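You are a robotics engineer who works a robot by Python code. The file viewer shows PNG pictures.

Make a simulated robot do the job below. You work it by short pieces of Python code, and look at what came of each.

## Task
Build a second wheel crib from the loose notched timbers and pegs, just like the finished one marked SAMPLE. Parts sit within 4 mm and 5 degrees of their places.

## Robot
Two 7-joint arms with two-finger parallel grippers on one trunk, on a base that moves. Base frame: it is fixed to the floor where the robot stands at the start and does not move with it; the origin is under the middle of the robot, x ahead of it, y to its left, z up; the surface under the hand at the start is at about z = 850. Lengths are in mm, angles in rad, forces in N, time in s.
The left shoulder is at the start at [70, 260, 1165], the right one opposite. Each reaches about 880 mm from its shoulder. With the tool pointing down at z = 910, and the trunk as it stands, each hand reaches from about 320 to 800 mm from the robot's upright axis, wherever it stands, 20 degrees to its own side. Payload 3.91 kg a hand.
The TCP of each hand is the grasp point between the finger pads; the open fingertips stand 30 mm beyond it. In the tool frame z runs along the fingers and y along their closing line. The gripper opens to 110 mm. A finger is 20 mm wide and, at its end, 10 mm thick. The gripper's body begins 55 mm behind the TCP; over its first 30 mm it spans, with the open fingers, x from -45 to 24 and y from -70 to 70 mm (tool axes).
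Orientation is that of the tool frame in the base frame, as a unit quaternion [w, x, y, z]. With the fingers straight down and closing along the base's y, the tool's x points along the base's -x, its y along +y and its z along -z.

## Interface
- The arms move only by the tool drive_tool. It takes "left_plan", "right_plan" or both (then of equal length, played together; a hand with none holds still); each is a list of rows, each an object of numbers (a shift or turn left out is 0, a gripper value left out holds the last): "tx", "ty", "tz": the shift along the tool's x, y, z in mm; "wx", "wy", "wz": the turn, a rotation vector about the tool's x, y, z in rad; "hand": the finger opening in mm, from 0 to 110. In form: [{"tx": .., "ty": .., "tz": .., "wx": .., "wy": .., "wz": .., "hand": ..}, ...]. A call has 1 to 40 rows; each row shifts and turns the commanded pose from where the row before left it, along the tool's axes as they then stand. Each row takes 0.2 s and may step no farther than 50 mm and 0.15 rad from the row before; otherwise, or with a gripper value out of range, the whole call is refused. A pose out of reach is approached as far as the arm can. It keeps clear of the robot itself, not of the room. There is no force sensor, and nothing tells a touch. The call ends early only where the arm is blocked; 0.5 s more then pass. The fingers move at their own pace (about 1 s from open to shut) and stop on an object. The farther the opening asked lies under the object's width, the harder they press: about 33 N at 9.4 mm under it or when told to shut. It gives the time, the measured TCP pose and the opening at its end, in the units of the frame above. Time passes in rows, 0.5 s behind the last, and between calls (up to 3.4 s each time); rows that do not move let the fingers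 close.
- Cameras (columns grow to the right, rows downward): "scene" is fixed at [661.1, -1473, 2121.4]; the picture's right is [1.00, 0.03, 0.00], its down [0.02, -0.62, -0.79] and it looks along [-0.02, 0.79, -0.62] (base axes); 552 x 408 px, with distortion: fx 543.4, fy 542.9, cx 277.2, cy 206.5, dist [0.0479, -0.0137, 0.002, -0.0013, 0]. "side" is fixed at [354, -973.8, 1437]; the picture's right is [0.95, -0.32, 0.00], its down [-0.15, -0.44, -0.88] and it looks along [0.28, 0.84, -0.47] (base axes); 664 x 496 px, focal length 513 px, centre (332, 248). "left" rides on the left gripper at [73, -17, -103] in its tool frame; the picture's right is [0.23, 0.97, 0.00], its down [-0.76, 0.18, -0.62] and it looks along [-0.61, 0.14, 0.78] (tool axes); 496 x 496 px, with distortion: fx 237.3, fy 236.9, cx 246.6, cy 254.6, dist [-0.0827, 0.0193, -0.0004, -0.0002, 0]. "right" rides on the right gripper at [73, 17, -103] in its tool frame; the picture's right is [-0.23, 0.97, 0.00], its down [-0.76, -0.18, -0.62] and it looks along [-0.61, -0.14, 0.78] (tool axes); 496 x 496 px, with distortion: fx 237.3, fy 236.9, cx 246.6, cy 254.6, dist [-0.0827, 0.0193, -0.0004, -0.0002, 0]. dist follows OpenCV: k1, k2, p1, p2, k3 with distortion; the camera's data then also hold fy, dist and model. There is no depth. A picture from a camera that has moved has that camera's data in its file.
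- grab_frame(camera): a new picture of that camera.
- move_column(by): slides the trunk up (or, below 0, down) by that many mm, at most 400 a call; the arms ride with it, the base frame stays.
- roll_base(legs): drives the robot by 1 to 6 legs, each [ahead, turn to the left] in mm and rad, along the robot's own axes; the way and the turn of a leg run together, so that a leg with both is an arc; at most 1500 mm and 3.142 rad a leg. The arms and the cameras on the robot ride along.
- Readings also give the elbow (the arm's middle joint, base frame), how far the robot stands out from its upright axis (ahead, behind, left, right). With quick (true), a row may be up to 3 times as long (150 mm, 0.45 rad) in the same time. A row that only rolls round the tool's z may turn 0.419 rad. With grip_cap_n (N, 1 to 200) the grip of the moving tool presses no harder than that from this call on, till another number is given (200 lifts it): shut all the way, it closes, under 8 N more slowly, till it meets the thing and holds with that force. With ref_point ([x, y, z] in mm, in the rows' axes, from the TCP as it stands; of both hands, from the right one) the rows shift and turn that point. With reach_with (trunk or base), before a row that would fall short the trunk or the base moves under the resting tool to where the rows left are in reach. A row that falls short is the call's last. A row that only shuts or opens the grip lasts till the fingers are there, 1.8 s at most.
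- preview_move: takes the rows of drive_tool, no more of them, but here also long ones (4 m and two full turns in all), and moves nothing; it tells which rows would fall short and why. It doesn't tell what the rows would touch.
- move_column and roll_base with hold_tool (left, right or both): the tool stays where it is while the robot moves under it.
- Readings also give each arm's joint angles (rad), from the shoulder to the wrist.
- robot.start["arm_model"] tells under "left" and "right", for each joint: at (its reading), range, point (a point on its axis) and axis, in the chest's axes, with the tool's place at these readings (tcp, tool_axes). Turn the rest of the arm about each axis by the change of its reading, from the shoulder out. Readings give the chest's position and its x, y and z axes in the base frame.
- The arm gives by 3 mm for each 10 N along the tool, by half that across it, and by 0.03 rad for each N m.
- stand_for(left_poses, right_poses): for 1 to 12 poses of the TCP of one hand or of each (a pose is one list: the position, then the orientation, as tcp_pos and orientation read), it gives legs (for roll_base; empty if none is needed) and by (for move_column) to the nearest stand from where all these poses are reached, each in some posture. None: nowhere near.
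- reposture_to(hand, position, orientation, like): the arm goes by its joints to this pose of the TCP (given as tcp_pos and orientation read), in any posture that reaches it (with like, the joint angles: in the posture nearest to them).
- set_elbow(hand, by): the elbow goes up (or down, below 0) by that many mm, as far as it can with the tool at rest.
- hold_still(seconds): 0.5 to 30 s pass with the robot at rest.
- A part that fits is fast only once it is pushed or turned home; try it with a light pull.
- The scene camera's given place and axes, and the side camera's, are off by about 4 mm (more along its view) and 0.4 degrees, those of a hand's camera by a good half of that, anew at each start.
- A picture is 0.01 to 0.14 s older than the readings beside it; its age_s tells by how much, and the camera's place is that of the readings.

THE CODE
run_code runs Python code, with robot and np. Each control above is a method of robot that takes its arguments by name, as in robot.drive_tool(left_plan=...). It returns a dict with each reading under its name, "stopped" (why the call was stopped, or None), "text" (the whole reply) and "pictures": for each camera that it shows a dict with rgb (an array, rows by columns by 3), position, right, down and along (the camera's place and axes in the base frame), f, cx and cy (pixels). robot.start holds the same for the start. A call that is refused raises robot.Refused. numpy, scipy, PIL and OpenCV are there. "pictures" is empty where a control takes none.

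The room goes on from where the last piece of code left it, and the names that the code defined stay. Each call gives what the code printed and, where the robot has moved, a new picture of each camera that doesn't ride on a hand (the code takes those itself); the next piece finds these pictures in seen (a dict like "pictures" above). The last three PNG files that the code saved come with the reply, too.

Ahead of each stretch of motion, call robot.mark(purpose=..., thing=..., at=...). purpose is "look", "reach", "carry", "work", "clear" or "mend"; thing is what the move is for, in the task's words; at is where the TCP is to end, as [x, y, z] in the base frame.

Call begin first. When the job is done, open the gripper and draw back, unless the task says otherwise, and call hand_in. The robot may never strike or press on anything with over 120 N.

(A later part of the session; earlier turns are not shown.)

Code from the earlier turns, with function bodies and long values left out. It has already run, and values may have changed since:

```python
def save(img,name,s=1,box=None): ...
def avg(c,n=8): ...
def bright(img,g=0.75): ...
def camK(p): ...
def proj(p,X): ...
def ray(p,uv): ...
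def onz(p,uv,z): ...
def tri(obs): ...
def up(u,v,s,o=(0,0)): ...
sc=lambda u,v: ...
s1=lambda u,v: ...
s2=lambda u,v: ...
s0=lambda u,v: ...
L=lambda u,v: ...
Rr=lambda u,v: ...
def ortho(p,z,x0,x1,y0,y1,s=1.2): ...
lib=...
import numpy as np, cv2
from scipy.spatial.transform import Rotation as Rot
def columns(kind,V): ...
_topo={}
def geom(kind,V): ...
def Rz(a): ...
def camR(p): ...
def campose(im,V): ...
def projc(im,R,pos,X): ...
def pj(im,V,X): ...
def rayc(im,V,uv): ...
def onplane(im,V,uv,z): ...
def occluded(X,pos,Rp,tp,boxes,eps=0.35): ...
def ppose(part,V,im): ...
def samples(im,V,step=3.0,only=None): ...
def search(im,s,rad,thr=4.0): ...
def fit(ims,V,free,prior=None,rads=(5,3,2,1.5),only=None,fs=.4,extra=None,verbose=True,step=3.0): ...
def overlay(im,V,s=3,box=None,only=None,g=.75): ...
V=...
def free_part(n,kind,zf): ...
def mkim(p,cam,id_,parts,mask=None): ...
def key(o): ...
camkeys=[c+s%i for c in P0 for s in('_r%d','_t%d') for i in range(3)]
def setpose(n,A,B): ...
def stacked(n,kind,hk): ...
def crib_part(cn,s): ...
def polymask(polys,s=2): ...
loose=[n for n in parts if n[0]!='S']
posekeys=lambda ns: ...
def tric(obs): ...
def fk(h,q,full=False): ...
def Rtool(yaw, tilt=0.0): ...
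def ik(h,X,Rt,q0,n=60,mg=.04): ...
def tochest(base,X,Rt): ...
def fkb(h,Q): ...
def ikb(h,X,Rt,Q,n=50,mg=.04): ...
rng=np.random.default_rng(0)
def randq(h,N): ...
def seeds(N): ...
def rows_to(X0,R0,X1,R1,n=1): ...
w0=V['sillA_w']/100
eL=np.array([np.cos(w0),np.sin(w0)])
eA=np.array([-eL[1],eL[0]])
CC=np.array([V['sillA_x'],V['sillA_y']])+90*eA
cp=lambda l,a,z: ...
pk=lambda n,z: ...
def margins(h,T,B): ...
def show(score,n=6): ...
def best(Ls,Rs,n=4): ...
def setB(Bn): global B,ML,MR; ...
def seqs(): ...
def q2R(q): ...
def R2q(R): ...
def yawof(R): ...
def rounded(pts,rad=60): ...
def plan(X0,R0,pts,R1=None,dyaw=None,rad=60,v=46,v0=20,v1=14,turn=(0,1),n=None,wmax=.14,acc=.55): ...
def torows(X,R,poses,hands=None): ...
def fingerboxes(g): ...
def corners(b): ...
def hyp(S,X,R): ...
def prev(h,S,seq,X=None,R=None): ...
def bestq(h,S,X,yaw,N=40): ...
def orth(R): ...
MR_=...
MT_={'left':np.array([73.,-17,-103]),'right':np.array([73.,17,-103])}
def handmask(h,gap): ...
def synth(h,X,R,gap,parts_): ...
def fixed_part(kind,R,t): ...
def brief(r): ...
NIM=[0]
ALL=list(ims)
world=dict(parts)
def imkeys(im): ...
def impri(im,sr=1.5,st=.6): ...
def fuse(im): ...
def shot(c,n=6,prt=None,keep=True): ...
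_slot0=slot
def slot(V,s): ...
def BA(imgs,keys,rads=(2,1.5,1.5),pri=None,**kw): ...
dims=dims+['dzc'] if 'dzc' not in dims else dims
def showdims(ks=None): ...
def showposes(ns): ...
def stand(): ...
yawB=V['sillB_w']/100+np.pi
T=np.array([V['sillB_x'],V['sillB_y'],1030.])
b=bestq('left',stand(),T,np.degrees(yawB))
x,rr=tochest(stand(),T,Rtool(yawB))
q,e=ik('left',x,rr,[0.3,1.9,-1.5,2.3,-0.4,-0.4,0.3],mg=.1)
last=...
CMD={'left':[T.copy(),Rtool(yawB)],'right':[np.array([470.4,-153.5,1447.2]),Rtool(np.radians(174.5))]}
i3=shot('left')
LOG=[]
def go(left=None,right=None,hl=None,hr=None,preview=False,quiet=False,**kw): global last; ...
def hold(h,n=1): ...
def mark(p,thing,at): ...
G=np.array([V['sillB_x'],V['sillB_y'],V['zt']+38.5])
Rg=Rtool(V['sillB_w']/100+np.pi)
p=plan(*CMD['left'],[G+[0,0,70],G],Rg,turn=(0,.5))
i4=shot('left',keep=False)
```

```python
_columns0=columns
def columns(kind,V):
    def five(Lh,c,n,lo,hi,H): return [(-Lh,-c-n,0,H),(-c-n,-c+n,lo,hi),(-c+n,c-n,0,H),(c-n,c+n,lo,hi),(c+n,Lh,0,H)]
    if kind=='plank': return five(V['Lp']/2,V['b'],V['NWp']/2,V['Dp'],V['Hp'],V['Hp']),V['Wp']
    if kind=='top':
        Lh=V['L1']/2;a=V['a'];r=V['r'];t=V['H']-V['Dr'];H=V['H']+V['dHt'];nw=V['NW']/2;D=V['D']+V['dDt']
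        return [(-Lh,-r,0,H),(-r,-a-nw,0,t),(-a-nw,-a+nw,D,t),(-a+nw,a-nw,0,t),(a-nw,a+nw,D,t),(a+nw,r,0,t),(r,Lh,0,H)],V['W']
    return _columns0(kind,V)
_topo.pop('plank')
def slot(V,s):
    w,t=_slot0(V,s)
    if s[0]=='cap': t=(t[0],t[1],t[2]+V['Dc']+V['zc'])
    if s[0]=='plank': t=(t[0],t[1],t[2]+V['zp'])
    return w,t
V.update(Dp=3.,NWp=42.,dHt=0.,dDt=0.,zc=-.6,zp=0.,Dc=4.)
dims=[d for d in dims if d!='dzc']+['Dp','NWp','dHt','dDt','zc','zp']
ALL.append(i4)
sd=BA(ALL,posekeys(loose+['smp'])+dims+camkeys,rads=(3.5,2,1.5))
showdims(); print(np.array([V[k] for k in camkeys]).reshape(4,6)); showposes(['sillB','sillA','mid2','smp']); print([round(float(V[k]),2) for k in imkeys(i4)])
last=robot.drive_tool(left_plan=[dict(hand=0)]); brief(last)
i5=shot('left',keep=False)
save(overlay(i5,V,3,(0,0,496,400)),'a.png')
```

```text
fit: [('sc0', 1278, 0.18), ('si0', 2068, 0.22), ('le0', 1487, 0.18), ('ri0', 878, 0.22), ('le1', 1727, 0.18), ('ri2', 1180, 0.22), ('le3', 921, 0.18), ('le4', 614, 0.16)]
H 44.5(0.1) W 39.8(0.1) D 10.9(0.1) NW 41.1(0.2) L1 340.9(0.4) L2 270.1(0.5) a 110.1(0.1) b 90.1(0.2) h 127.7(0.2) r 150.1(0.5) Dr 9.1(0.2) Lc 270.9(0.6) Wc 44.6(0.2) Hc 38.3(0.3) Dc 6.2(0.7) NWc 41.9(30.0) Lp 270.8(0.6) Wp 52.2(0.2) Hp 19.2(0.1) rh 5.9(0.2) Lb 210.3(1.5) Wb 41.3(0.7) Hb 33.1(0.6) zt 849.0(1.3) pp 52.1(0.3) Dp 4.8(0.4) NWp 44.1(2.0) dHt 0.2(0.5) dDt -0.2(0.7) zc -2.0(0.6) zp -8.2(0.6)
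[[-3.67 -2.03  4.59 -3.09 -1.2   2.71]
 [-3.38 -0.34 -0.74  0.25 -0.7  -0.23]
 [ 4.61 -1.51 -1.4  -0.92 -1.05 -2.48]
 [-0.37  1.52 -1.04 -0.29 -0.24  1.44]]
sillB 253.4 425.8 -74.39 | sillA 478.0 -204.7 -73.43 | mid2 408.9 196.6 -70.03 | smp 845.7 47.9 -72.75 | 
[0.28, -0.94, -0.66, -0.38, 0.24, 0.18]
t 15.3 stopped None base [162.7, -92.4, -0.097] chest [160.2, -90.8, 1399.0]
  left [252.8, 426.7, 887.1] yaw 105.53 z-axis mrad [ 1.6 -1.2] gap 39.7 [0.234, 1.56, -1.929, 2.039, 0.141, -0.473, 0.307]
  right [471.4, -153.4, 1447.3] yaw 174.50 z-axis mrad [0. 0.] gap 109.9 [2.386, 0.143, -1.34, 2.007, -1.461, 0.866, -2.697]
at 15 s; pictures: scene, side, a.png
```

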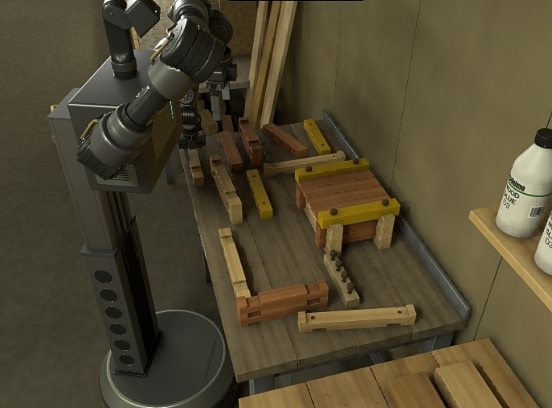

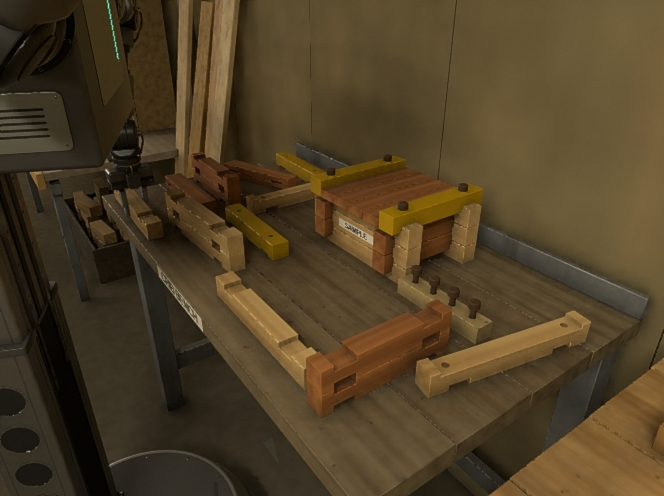

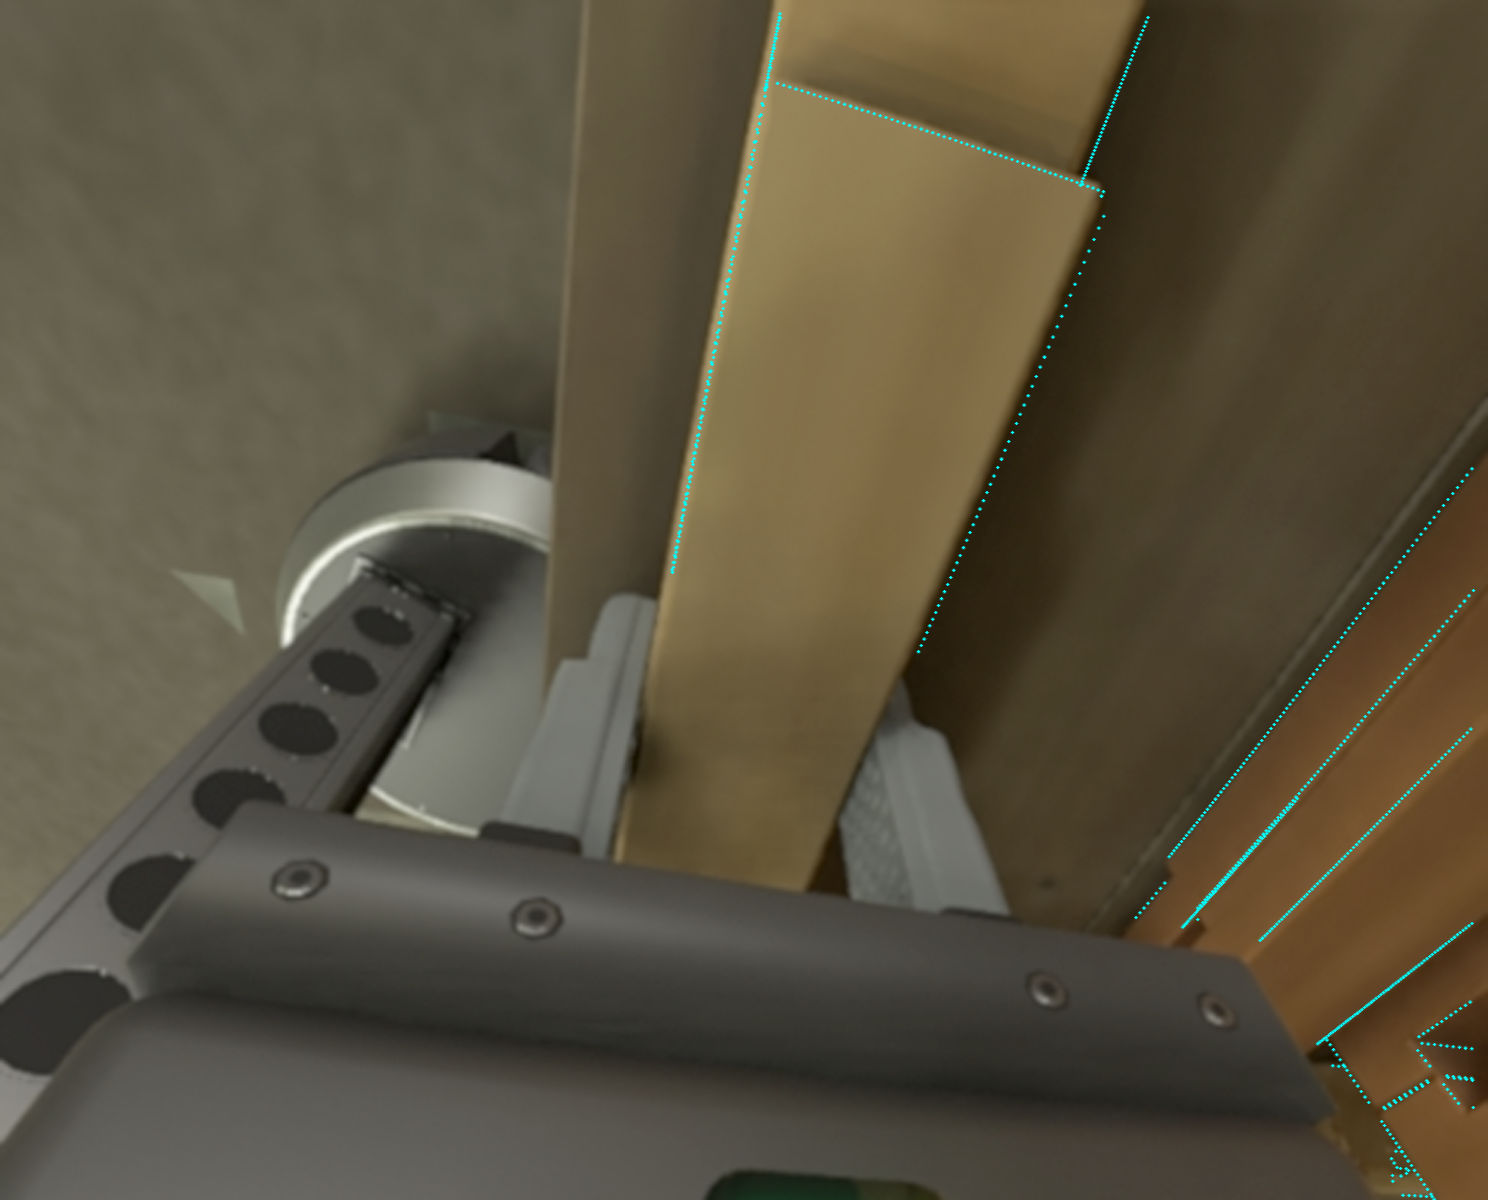

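```python
V['zp']=0.
FLIP=np.diag([1.,-1,-1])
def toolpose(im,V):
    h=im['cam']; dr=np.array([V.get(im['id']+'_r%d'%i,0) for i in range(3)])*1e-3; dt=np.array([V.get(im['id']+'_t%d'%i,0) for i in range(3)])
    Rc=Rot.from_rotvec(dr).as_matrix().T@im['R0']; pos=im['pos0']+dt@im['R0']
    Rt=Rc.T@MR_[h]; return pos-Rt@MT_[h],Rt
def inhand(n,V,X,Rt):
    w=np.array([V[n+'_a'],V[n+'_b'],V[n+'_c']])*1e-3
    return Rt@Rot.from_rotvec(w).as_matrix()@FLIP, X+Rt@np.array([V[n+'_x'],V[n+'_y'],V[n+'_z']])
def held_part(n,kind,src=None):
    return dict(kind=kind,pose=lambda V,im:inhand(n,V,*toolpose(src or im,V)))
def heldkeys(n): return [n+'_'+s for s in 'xyzabc']
def sethold(n,z): V.update({k:0. for k in heldkeys(n)}); V[n+'_z']=z
def boxpts(b,d=12):
    ax=[np.linspace(b[0][k],b[1][k],max(2,int((b[1][k]-b[0][k])/d)+1)) for k in range(3)]
    G=np.stack(np.meshgrid(*ax,indexing='ij'),-1).reshape(-1,3)
    return G[((G==b[0])|(G==b[1])).any(1)]
def handpts(h,gap):
    bs=fingerboxes(gap)+[np.array([[-45,-70,-85],[24,70,-55.]]),np.array([[-50,-55,-160],[45,55,-85.]]),np.array([[40,-45,-135],[100,45,-83.]])]
    return np.vstack([boxpts(b) for b in bs])
def dist2(Pw,skip=()):
    best=(1e9,None)
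    obs=[(n,geom(p['kind'],V)[2],*p['pose'](V,None)) for n,p in world.items() if n not in skip]
    obs.append(('pegs',[np.array([[-88,-12,0],[88,12,70.]])],*world['blk']['pose'](V,None)))
    R,t=Rz(V['smp_w']/100),np.array([V['smp_x'],V['smp_y'],V['zt']])
    obs.append(('Spegs',[np.array([[i*127.5-12,j*90-12,150],[i*127.5+12,j*90+12,177.]]) for i in(-1,1) for j in(-1,1)],R,t))
    for n,bs,R,t in obs:
        if np.linalg.norm(t[:2]-Pw[:,:2].mean(0))>550: continue
        o=(Pw-t)@R
        for b in bs:
            d=np.linalg.norm(np.maximum(np.maximum(b[0]-o,o-b[1]),0),axis=1).min()
            if d<best[0]: best=(round(float(d),1),n)
    return best
def clear(h,poses,gap,held=None,skip=()):
    Hp=handpts(h,gap); out=[]
    if held: Pp=np.vstack([boxpts(b) for b in geom(held[1],V)[2]])
    for X,R in poses:
        Pw=Hp@R.T+X
        if held: Rp,tp=inhand(held[0],V,X,R); Pw=np.vstack([Pw,Pp@Rp.T+tp])
        out.append(dist2(Pw,skip))
    print('clear',h,' '.join('%s:%.0f'%(n,d) for d,n in out))
world.pop('sillB'); sethold('hSill',38.5)
def setcrib():
    global w0,eL,eA,CC
    w0=V['crib_w']/100; eL=np.array([np.cos(w0),np.sin(w0)]); eA=np.array([-eL[1],eL[0]]); CC=np.array([V['crib_x'],V['crib_y']])
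V['crib_w']=V['sillA_w']; setcrib(); V['crib_x'],V['crib_y']=np.array([V['sillA_x'],V['sillA_y']])+90*eA; setcrib()
X0=CMD['left'][0]; H1=cp(0,90,V['zt']+38.5+30)
pL=plan(*CMD['left'],[[X0[0],X0[1],1000],[480,370,1005],[600,110,1000],H1+[0,0,45],H1],Rtool(w0+np.pi),rad=[50,120,120,40],v0=12,turn=(.1,.8))
HR=np.array([V['redA2_x'],V['redA2_y'],1130.])
pR=plan(*CMD['right'],[[580,-330,1300],HR],Rtool(V['redA2_w']/100),dyaw=V['redA2_w']/100-yawof(CMD['right'][1]),n=len(pL),rad=150)
print(len(pL),len(plan(*CMD['right'],[[580,-330,1300],HR],Rtool(V['redA2_w']/100),dyaw=V['redA2_w']/100-yawof(CMD['right'][1]))))
clear('left',pL,40,('hSill','sill'))
print(min(np.linalg.norm(a[0]-b[0]) for a,b in zip(pL,pR)))
print(go(left=pL,right=pR,preview=True))
p=dict(world); p['s']=fixed_part('sill',Rz(w0),cp(0,90,880))
save(np.hstack([synth('right',HR+[0,0,dz],Rtool(V['redA2_w']/100),66,p) for dz in(-50,0,70)]),'a.png')
```

```text
22 21
clear left mid2:36 mid2:36 mid2:32 mid2:24 mid2:25 mid2:26 mid2:34 redB2:42 redB2:29 redB2:27 redB2:26 redB2:40 Scap-1:48 Scap-1:45 Scap-1:41 Scap-1:46 Splank-1:50 Scap1:45 Scap1:37 redA2:38 redA1:22 redA1:21
306.43363703320705
every row is in reach
at 15 s; pictures: scene, side, a.png
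```

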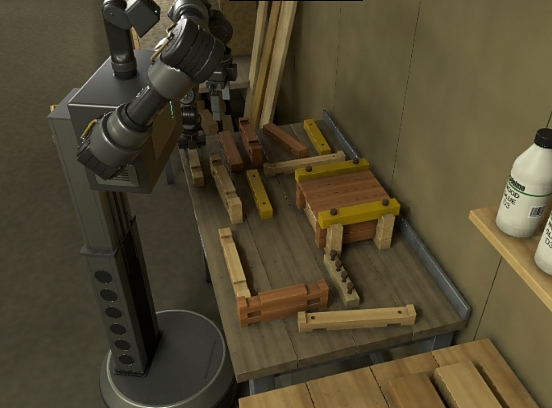

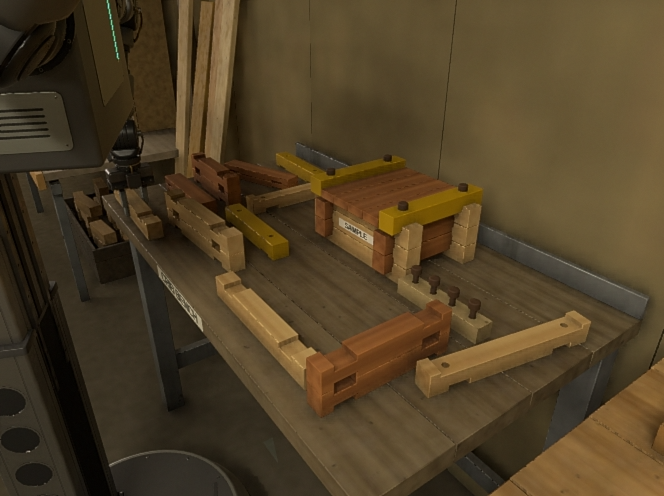

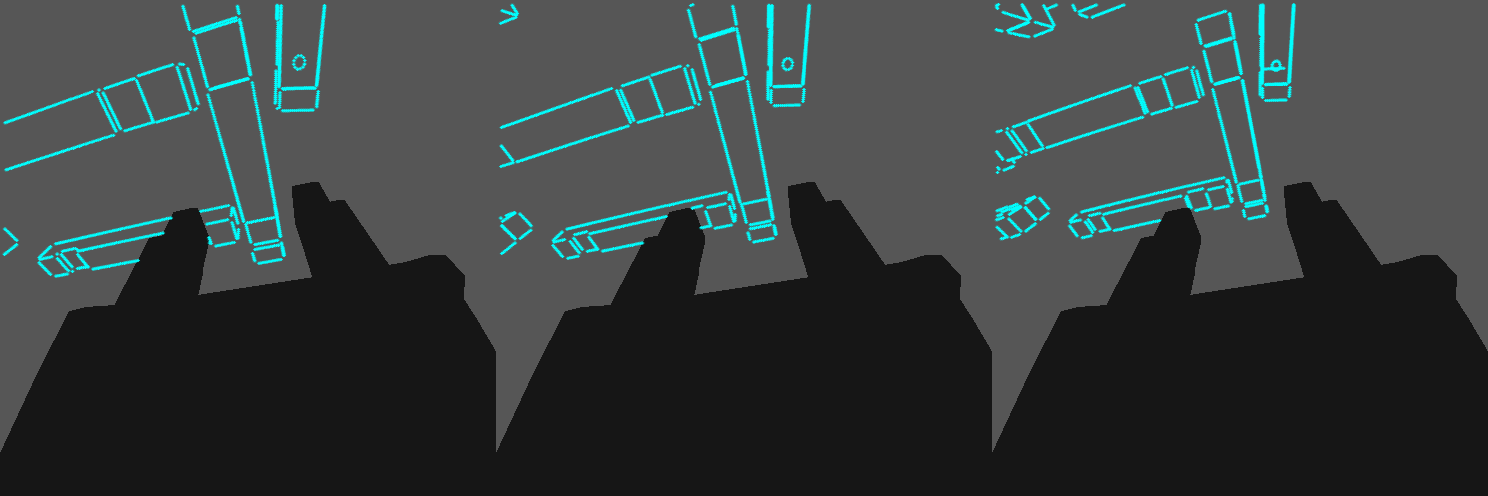

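```python
mark('carry','second sill timber',cp(0,90,V['zt']+38.5))
go(left=pL,right=pR,hr={0:66})
i6=shot('left'); i6['parts']['hSill']=held_part('hSill','sill')
i7=shot('right'); i7['parts']['hSill']=held_part('hSill','sill',i6)
i8=shot('side',keep=False); i8['parts']['hSill']=held_part('hSill','sill',i6)
save(overlay(i6,V,3,(0,0,496,400)),'a.png'); save(overlay(i7,V,3,(0,0,496,400)),'b.png'); save(bright(i6['rgb']),'c.png',6,(300,0,496,330))
```

```text
t20.4 left n22 cmd [ 650.5 -153.4  917.5] yaw 106.57 read-cmd [-1.4 -2.6  0. ] [ 1.6 -1.2 -2.6] gap 39.7 chest 1400.5 [ 1.28 -0.13 -1.96  1.12 -1.14 -0.11  1.66]
t20.4 right n22 cmd [ 638.9 -378.9 1130. ] yaw 17.01 read-cmd [-1.1 -2.5 -0.9] [-5.9 -0.9 -5.7] gap 66.3 chest 1400.5 [ 1.87  0.55 -2.08  1.89 -1.16  0.13 -0.65]
at 20 s; pictures: scene, side, a.png, b.png, c.png
```

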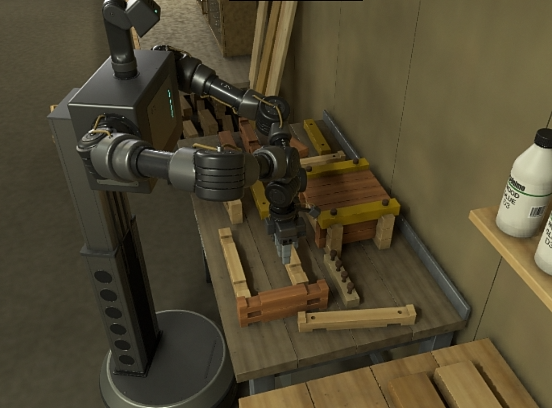

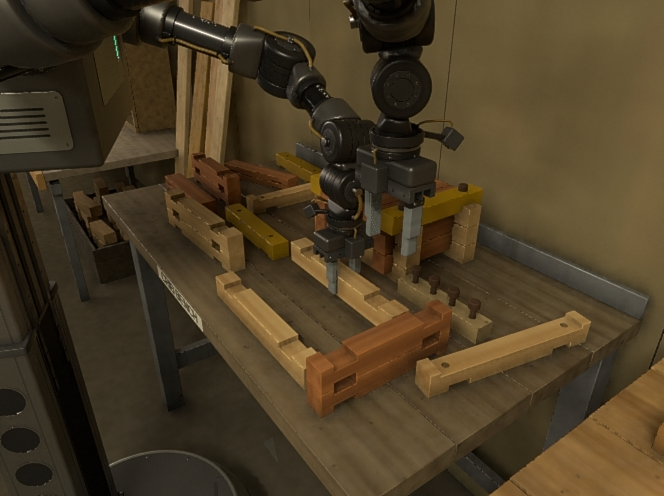

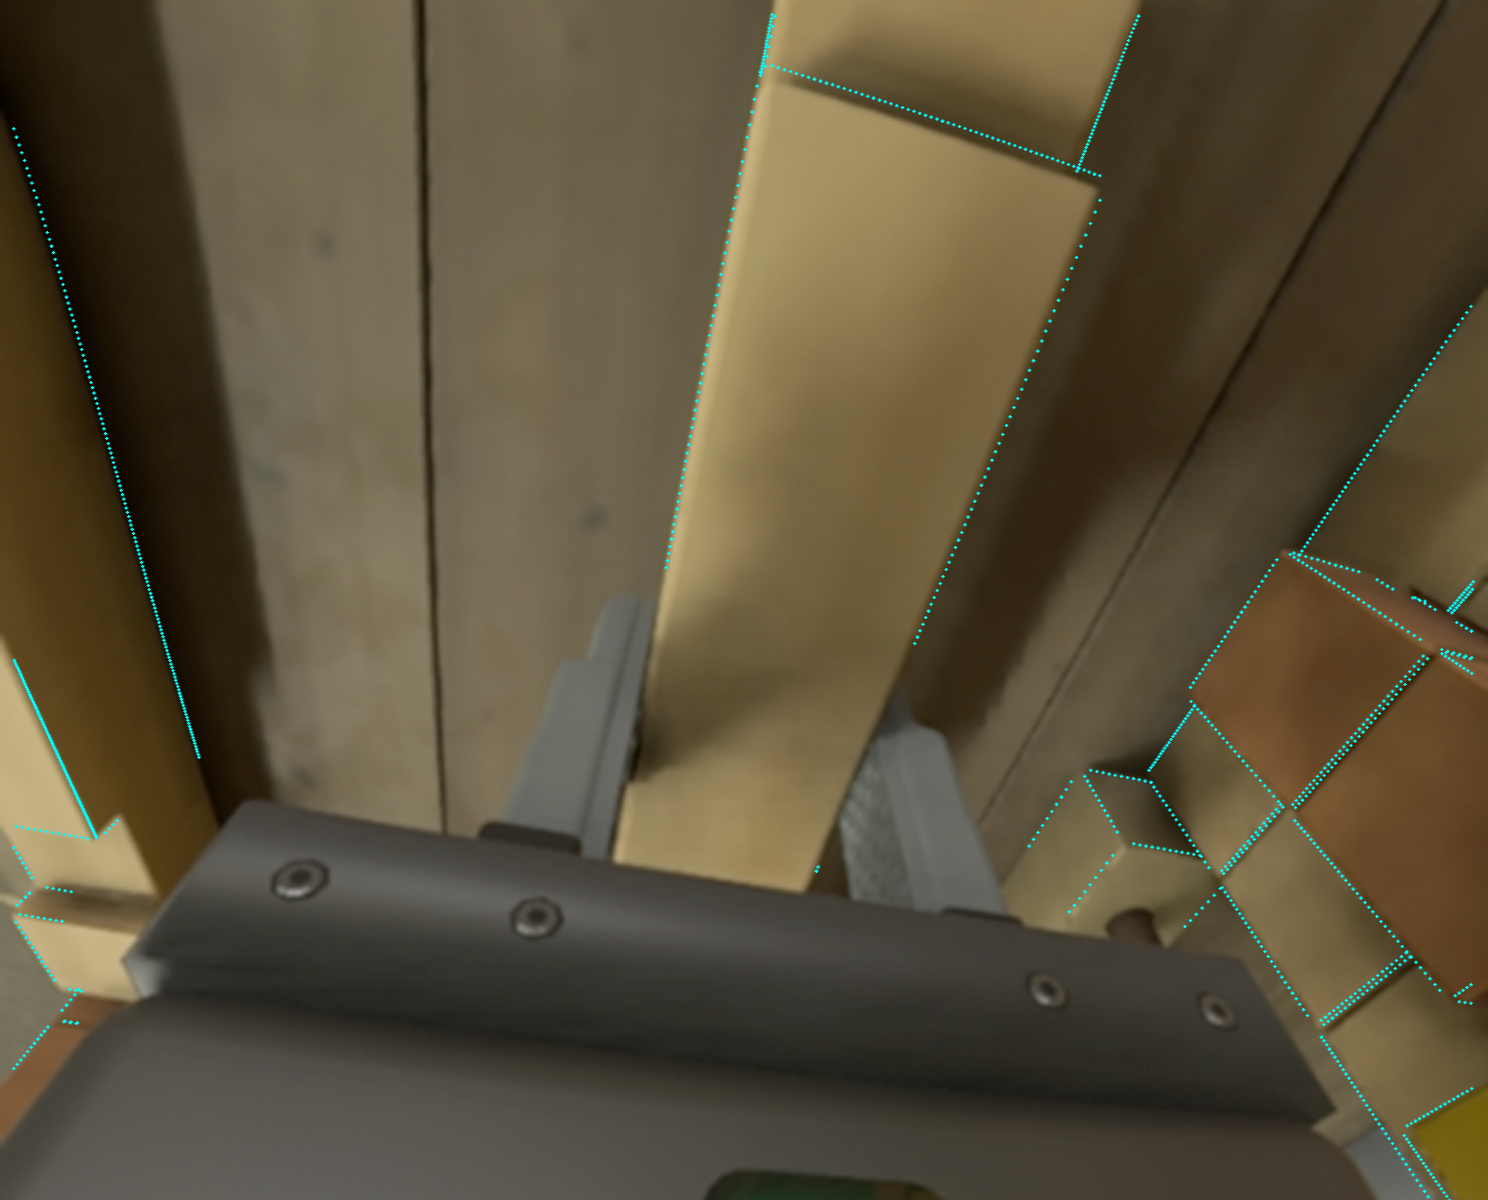

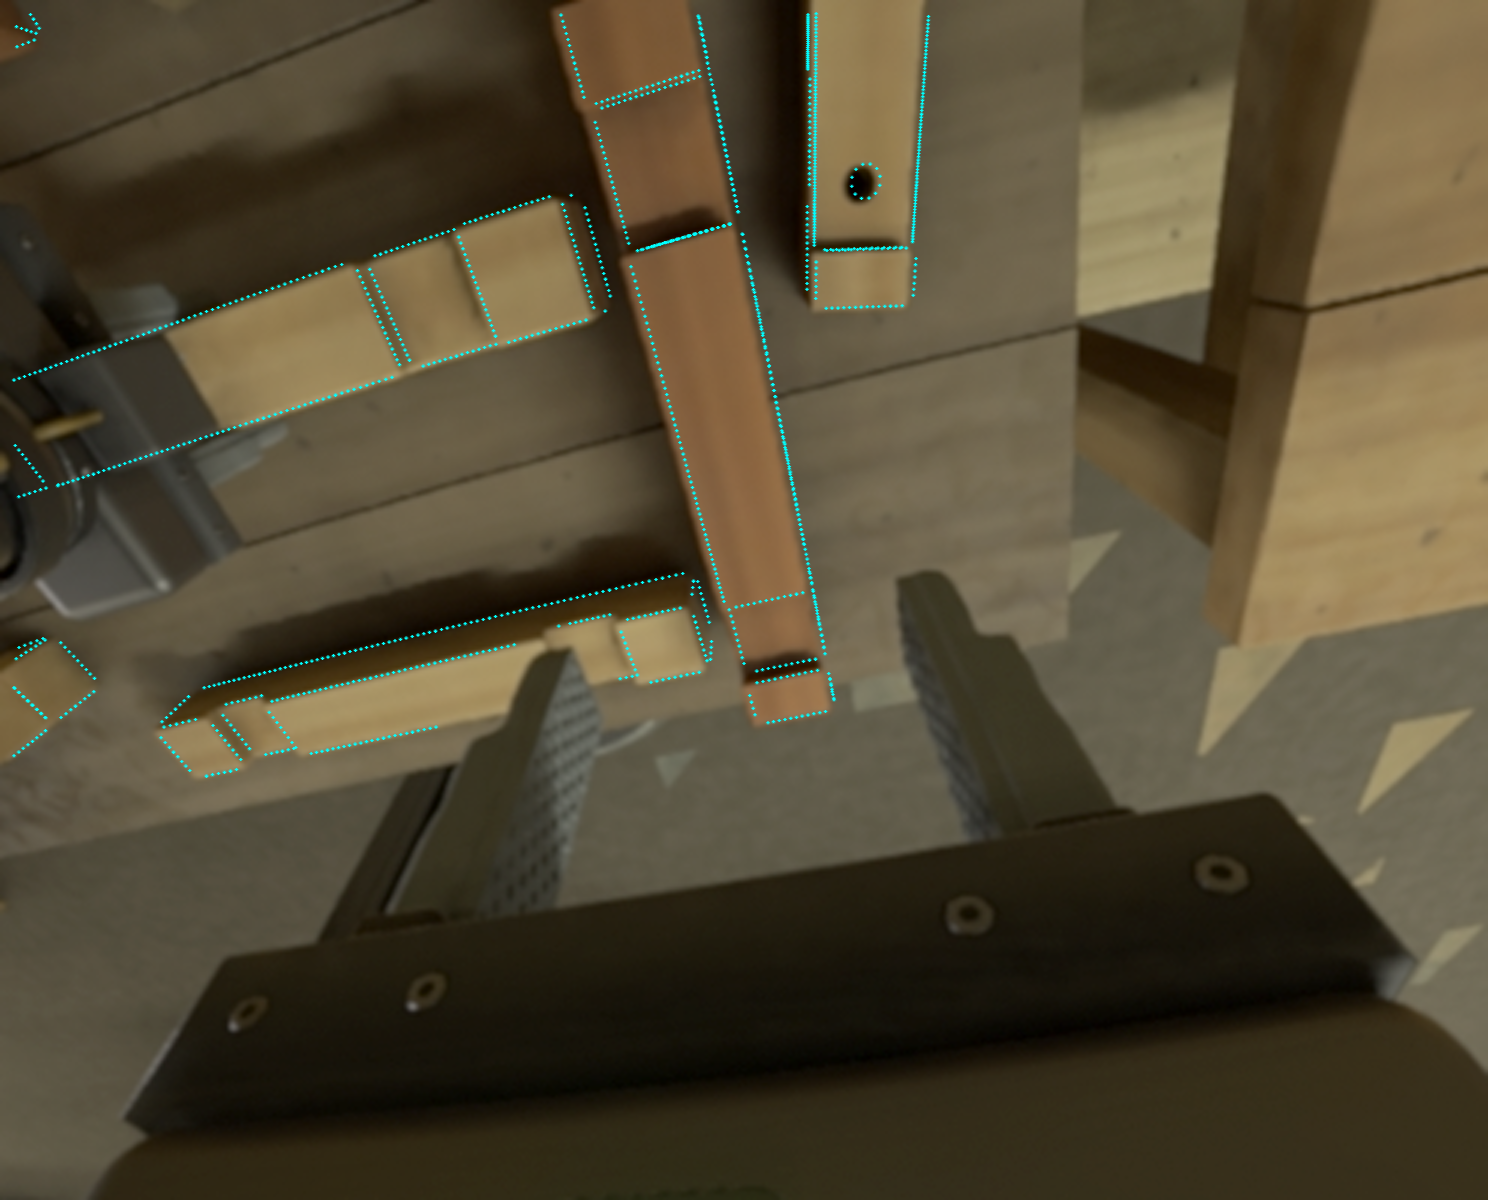

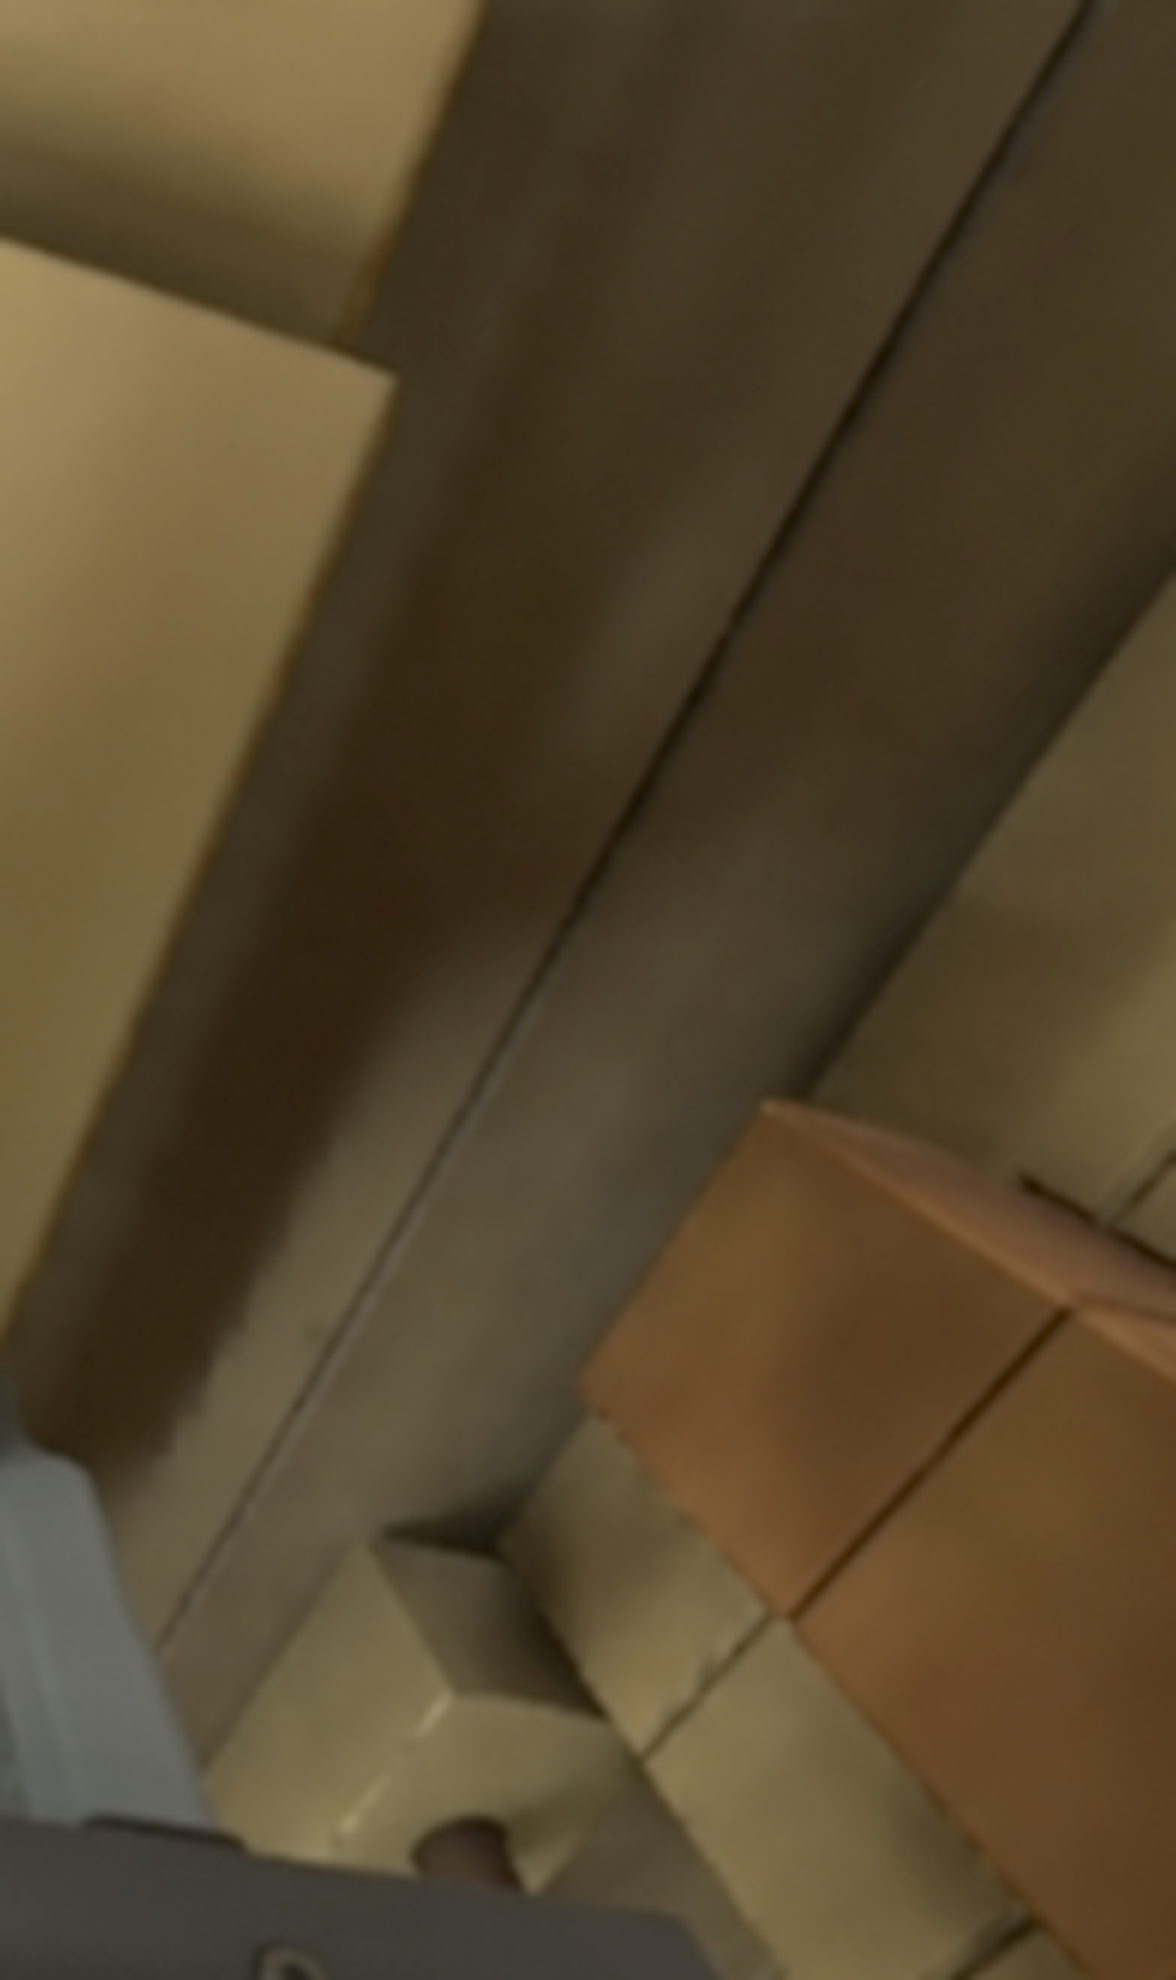

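```python
def armmask(im,skip=None):
    m=im['mask']; R,pos=campose(im,V); ch=np.array(last['chest position']); Rb=Rz(last['robot x, y, heading'][2]); occ=np.zeros_like(m)
    def blob(Pw):
        Xc=(Pw-pos)@R.T; ok=(Xc[:,2]>5)&(np.hypot(Xc[:,0],Xc[:,1])<2.3*Xc[:,2])
        if ok.sum()<3: return
        cv2.fillConvexPoly(occ,cv2.convexHull(np.round(projc(im,R,pos,Pw[ok])).astype(np.int32)),1)
    sph=rng.normal(size=(80,3)); sph/=np.linalg.norm(sph,axis=1,keepdims=True)
    for h in('left','right'):
        if h==skip: continue
        X=np.array(last[h+'_tcp_pos']); Rt=q2R(last[h+'_orientation'])
        for b in fingerboxes(last[h+'_finger_gap'])+[np.array([[-47,-72,-110],[26,72,-53.]]),np.array([[-45,-45,-160],[45,45,-85.]]),np.array([[20,-40,-150],[100,40,-88.]])]:
            blob(boxpts(b+np.array([[-1.5]*3,[1.5]*3]))@Rt.T+X)
        _,_,_,pt=fk(h,last[h+'_joint angles'],True); pt=pt@Rb.T+ch
        for a,b,rad in((pt[1],pt[3],80),(pt[3],pt[5],68),(pt[5],pt[6],55)): blob(np.vstack([a+(b-a)*t+sph*rad for t in(0,.25,.5,.75,1)]))
    if skip is None: blob(boxpts(np.array([[-200,-175,-195],[140,175,110.]]),60)@Rb.T+ch); blob(boxpts(np.array([[-210,-125,-1200],[-45,125,0.]]),60)@Rb.T+ch)
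    im['mask']=m*(1-cv2.dilate(occ,np.ones((5,5),np.uint8)))
def shot(c,n=6,prt=None,keep=True):
    p=avg(c,n); NIM[0]+=1
    im=mkim(p,c,c[:2]+str(NIM[0]),dict(world if prt is None else prt))
    if c in('left','right'):
        im['mask']=handmask(c,last[c+'_finger_gap']); im['X']=np.array(last[c+'_tcp_pos']); im['Rt']=q2R(last[c+'_orientation'])
        im['dif']=(im['pos0']-im['X']-im['Rt']@MT_[c],Rot.from_matrix(im['R0'].T@MR_[c]@im['Rt'].T).as_rotvec()*1e3); fuse(im)
        im['cmd']=[CMD[c][0].copy(),CMD[c][1].copy()]
    armmask(im,c if c in('left','right') else None)
    if keep: ALL.append(im)
    return im
armmask(i6,'left'); armmask(i7,'right'); armmask(i8); ALL.append(i8)
i6['cmd']=[x.copy() for x in CMD['left']]; i7['cmd']=[x.copy() for x in CMD['right']]
# the fitter skips pictures for a foreign picture's key; held parts tie pictures together, so allow for that
lib=lib.replace("(pre in allids and pre!=im['id'])","(pre in allids and pre!=im['id'] and pre not in im.get('dep',()))")
src=lib[lib.index('def fit('):lib.index('def overlay(')]; exec(src)
i7['dep']=i8['dep']=(i6['id'],)
hp={'hSill_y':(0,.15),'hSill_a':(0,2.),'hSill_c':(0,1.),'hSill_b':(0,4.),'hSill_z':(38.5,1.),'hSill_x':(0,3.)}
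V['hSill_x']=-1.5
dims2=[d for d in dims if d not in('zp','zc','NWc','dDt')]
sd=BA(ALL,posekeys(loose+['smp'])+dims2+camkeys+heldkeys('hSill'),rads=(3,2,1.5),pri=hp)
showdims(); print(np.array([V[k] for k in camkeys]).reshape(4,6)); showposes(['sillA','redA1','redA2','smp','topA'])
for im in(i6,i7): print([round(float(V[k]),2) for k in imkeys(im)])
print([round(float(V[k]),2) for k in heldkeys('hSill')])
def incrib(R,t):
    Rc=Rz(V['crib_w']/100); d=Rc.T@(t-np.array([V['crib_x'],V['crib_y'],V['zt']])); M=Rc.T@R
    yaw=np.arctan2(M[1,0],M[0,0]); ye=(yaw+np.pi/4)%(np.pi/2)-np.pi/4
    return d,ye*1e3,M[:2,2]*1e3
V['crib_w']=V['sillA_w']; setcrib(); V['crib_x'],V['crib_y']=np.array([V['sillA_x'],V['sillA_y']])+90*eA; setcrib()
print('held in crib frame',incrib(*i6['parts']['hSill']['pose'](V,i6)))
for im in(i6,i7): X,Rt=toolpose(im,V); print('true-cmd',X-im['cmd'][0],Rot.from_matrix(Rt@im['cmd'][1].T).as_rotvec()*1e3)
save(overlay(i6,V,3,(0,0,496,400)),'a.png'); save(overlay(i7,V,4,(0,0,350,280)),'b.png'); save(overlay(i8,V,5,(200,220,500,420)),'c.png')
```

```text
fit: [('sc0', 1243, 0.15), ('si0', 2061, 0.21), ('le0', 1498, 0.18), ('ri0', 870, 0.23), ('le1', 1725, 0.2), ('ri2', 1179, 0.2), ('le3', 921, 0.17), ('le4', 629, 0.15), ('le6', 717, 0.17), ('ri7', 835, 0.14), ('si8', 1544, 0.21)]
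H 44.3(0.1) W 39.7(0.1) D 10.9(0.0) NW 41.0(0.1) L1 340.3(0.3) L2 269.9(0.3) a 110.0(0.1) b 89.9(0.1) h 127.3(0.2) r 149.7(0.3) Dr 8.9(0.1) Lc 269.9(0.5) Wc 44.5(0.2) Hc 38.4(0.2) Dc 6.2(0.7) NWc 41.9(0.0) Lp 270.9(0.5) Wp 52.1(0.2) Hp 19.2(0.1) rh 5.9(0.1) Lb 210.4(0.6) Wb 41.1(0.5) Hb 33.4(0.4) zt 849.7(0.8) pp 50.9(0.3) Dp 4.8(0.3) NWp 44.1(2.0) dHt 0.3(0.4) dDt -0.2(0.0) zc -2.0(0.0) zp 0.0(0.0)
[[-3.84 -2.55  5.1  -2.29 -2.29  4.37]
 [-3.31 -0.53 -1.02 -0.06 -1.45  0.33]
 [ 4.11 -1.18 -1.13 -0.76 -1.23 -2.9 ]
 [-2.17  0.49 -1.52  1.27 -1.12  0.21]]
sillA 477.7 -204.0 -73.39 | redA1 639.1 -377.2 16.82 | redA2 638.7 -377.7 16.98 | smp 845.1 48.8 -72.66 | topA 854.4 -411.2 6.18 | 
[-0.01, 0.08, 0.92, -0.03, -0.32, 0.12]
[-0.34, -0.01, -0.05, 0.26, -0.01, -0.29]
[-0.62, 0.01, 38.73, 0.05, -3.14, 0.81]
held in crib frame (array([ 3.7 , 87.59, 28.09]), np.float64(-5.351404179192887), array([-2.37, -1.02]))
true-cmd [-1.79 -2.79 -0.93] [ 1.05 -0.82 -3.81]
true-cmd [-2.   -3.18 -0.62] [-4.66  0.19 -5.35]
at 20 s; pictures: a.png, b.png, c.png
```

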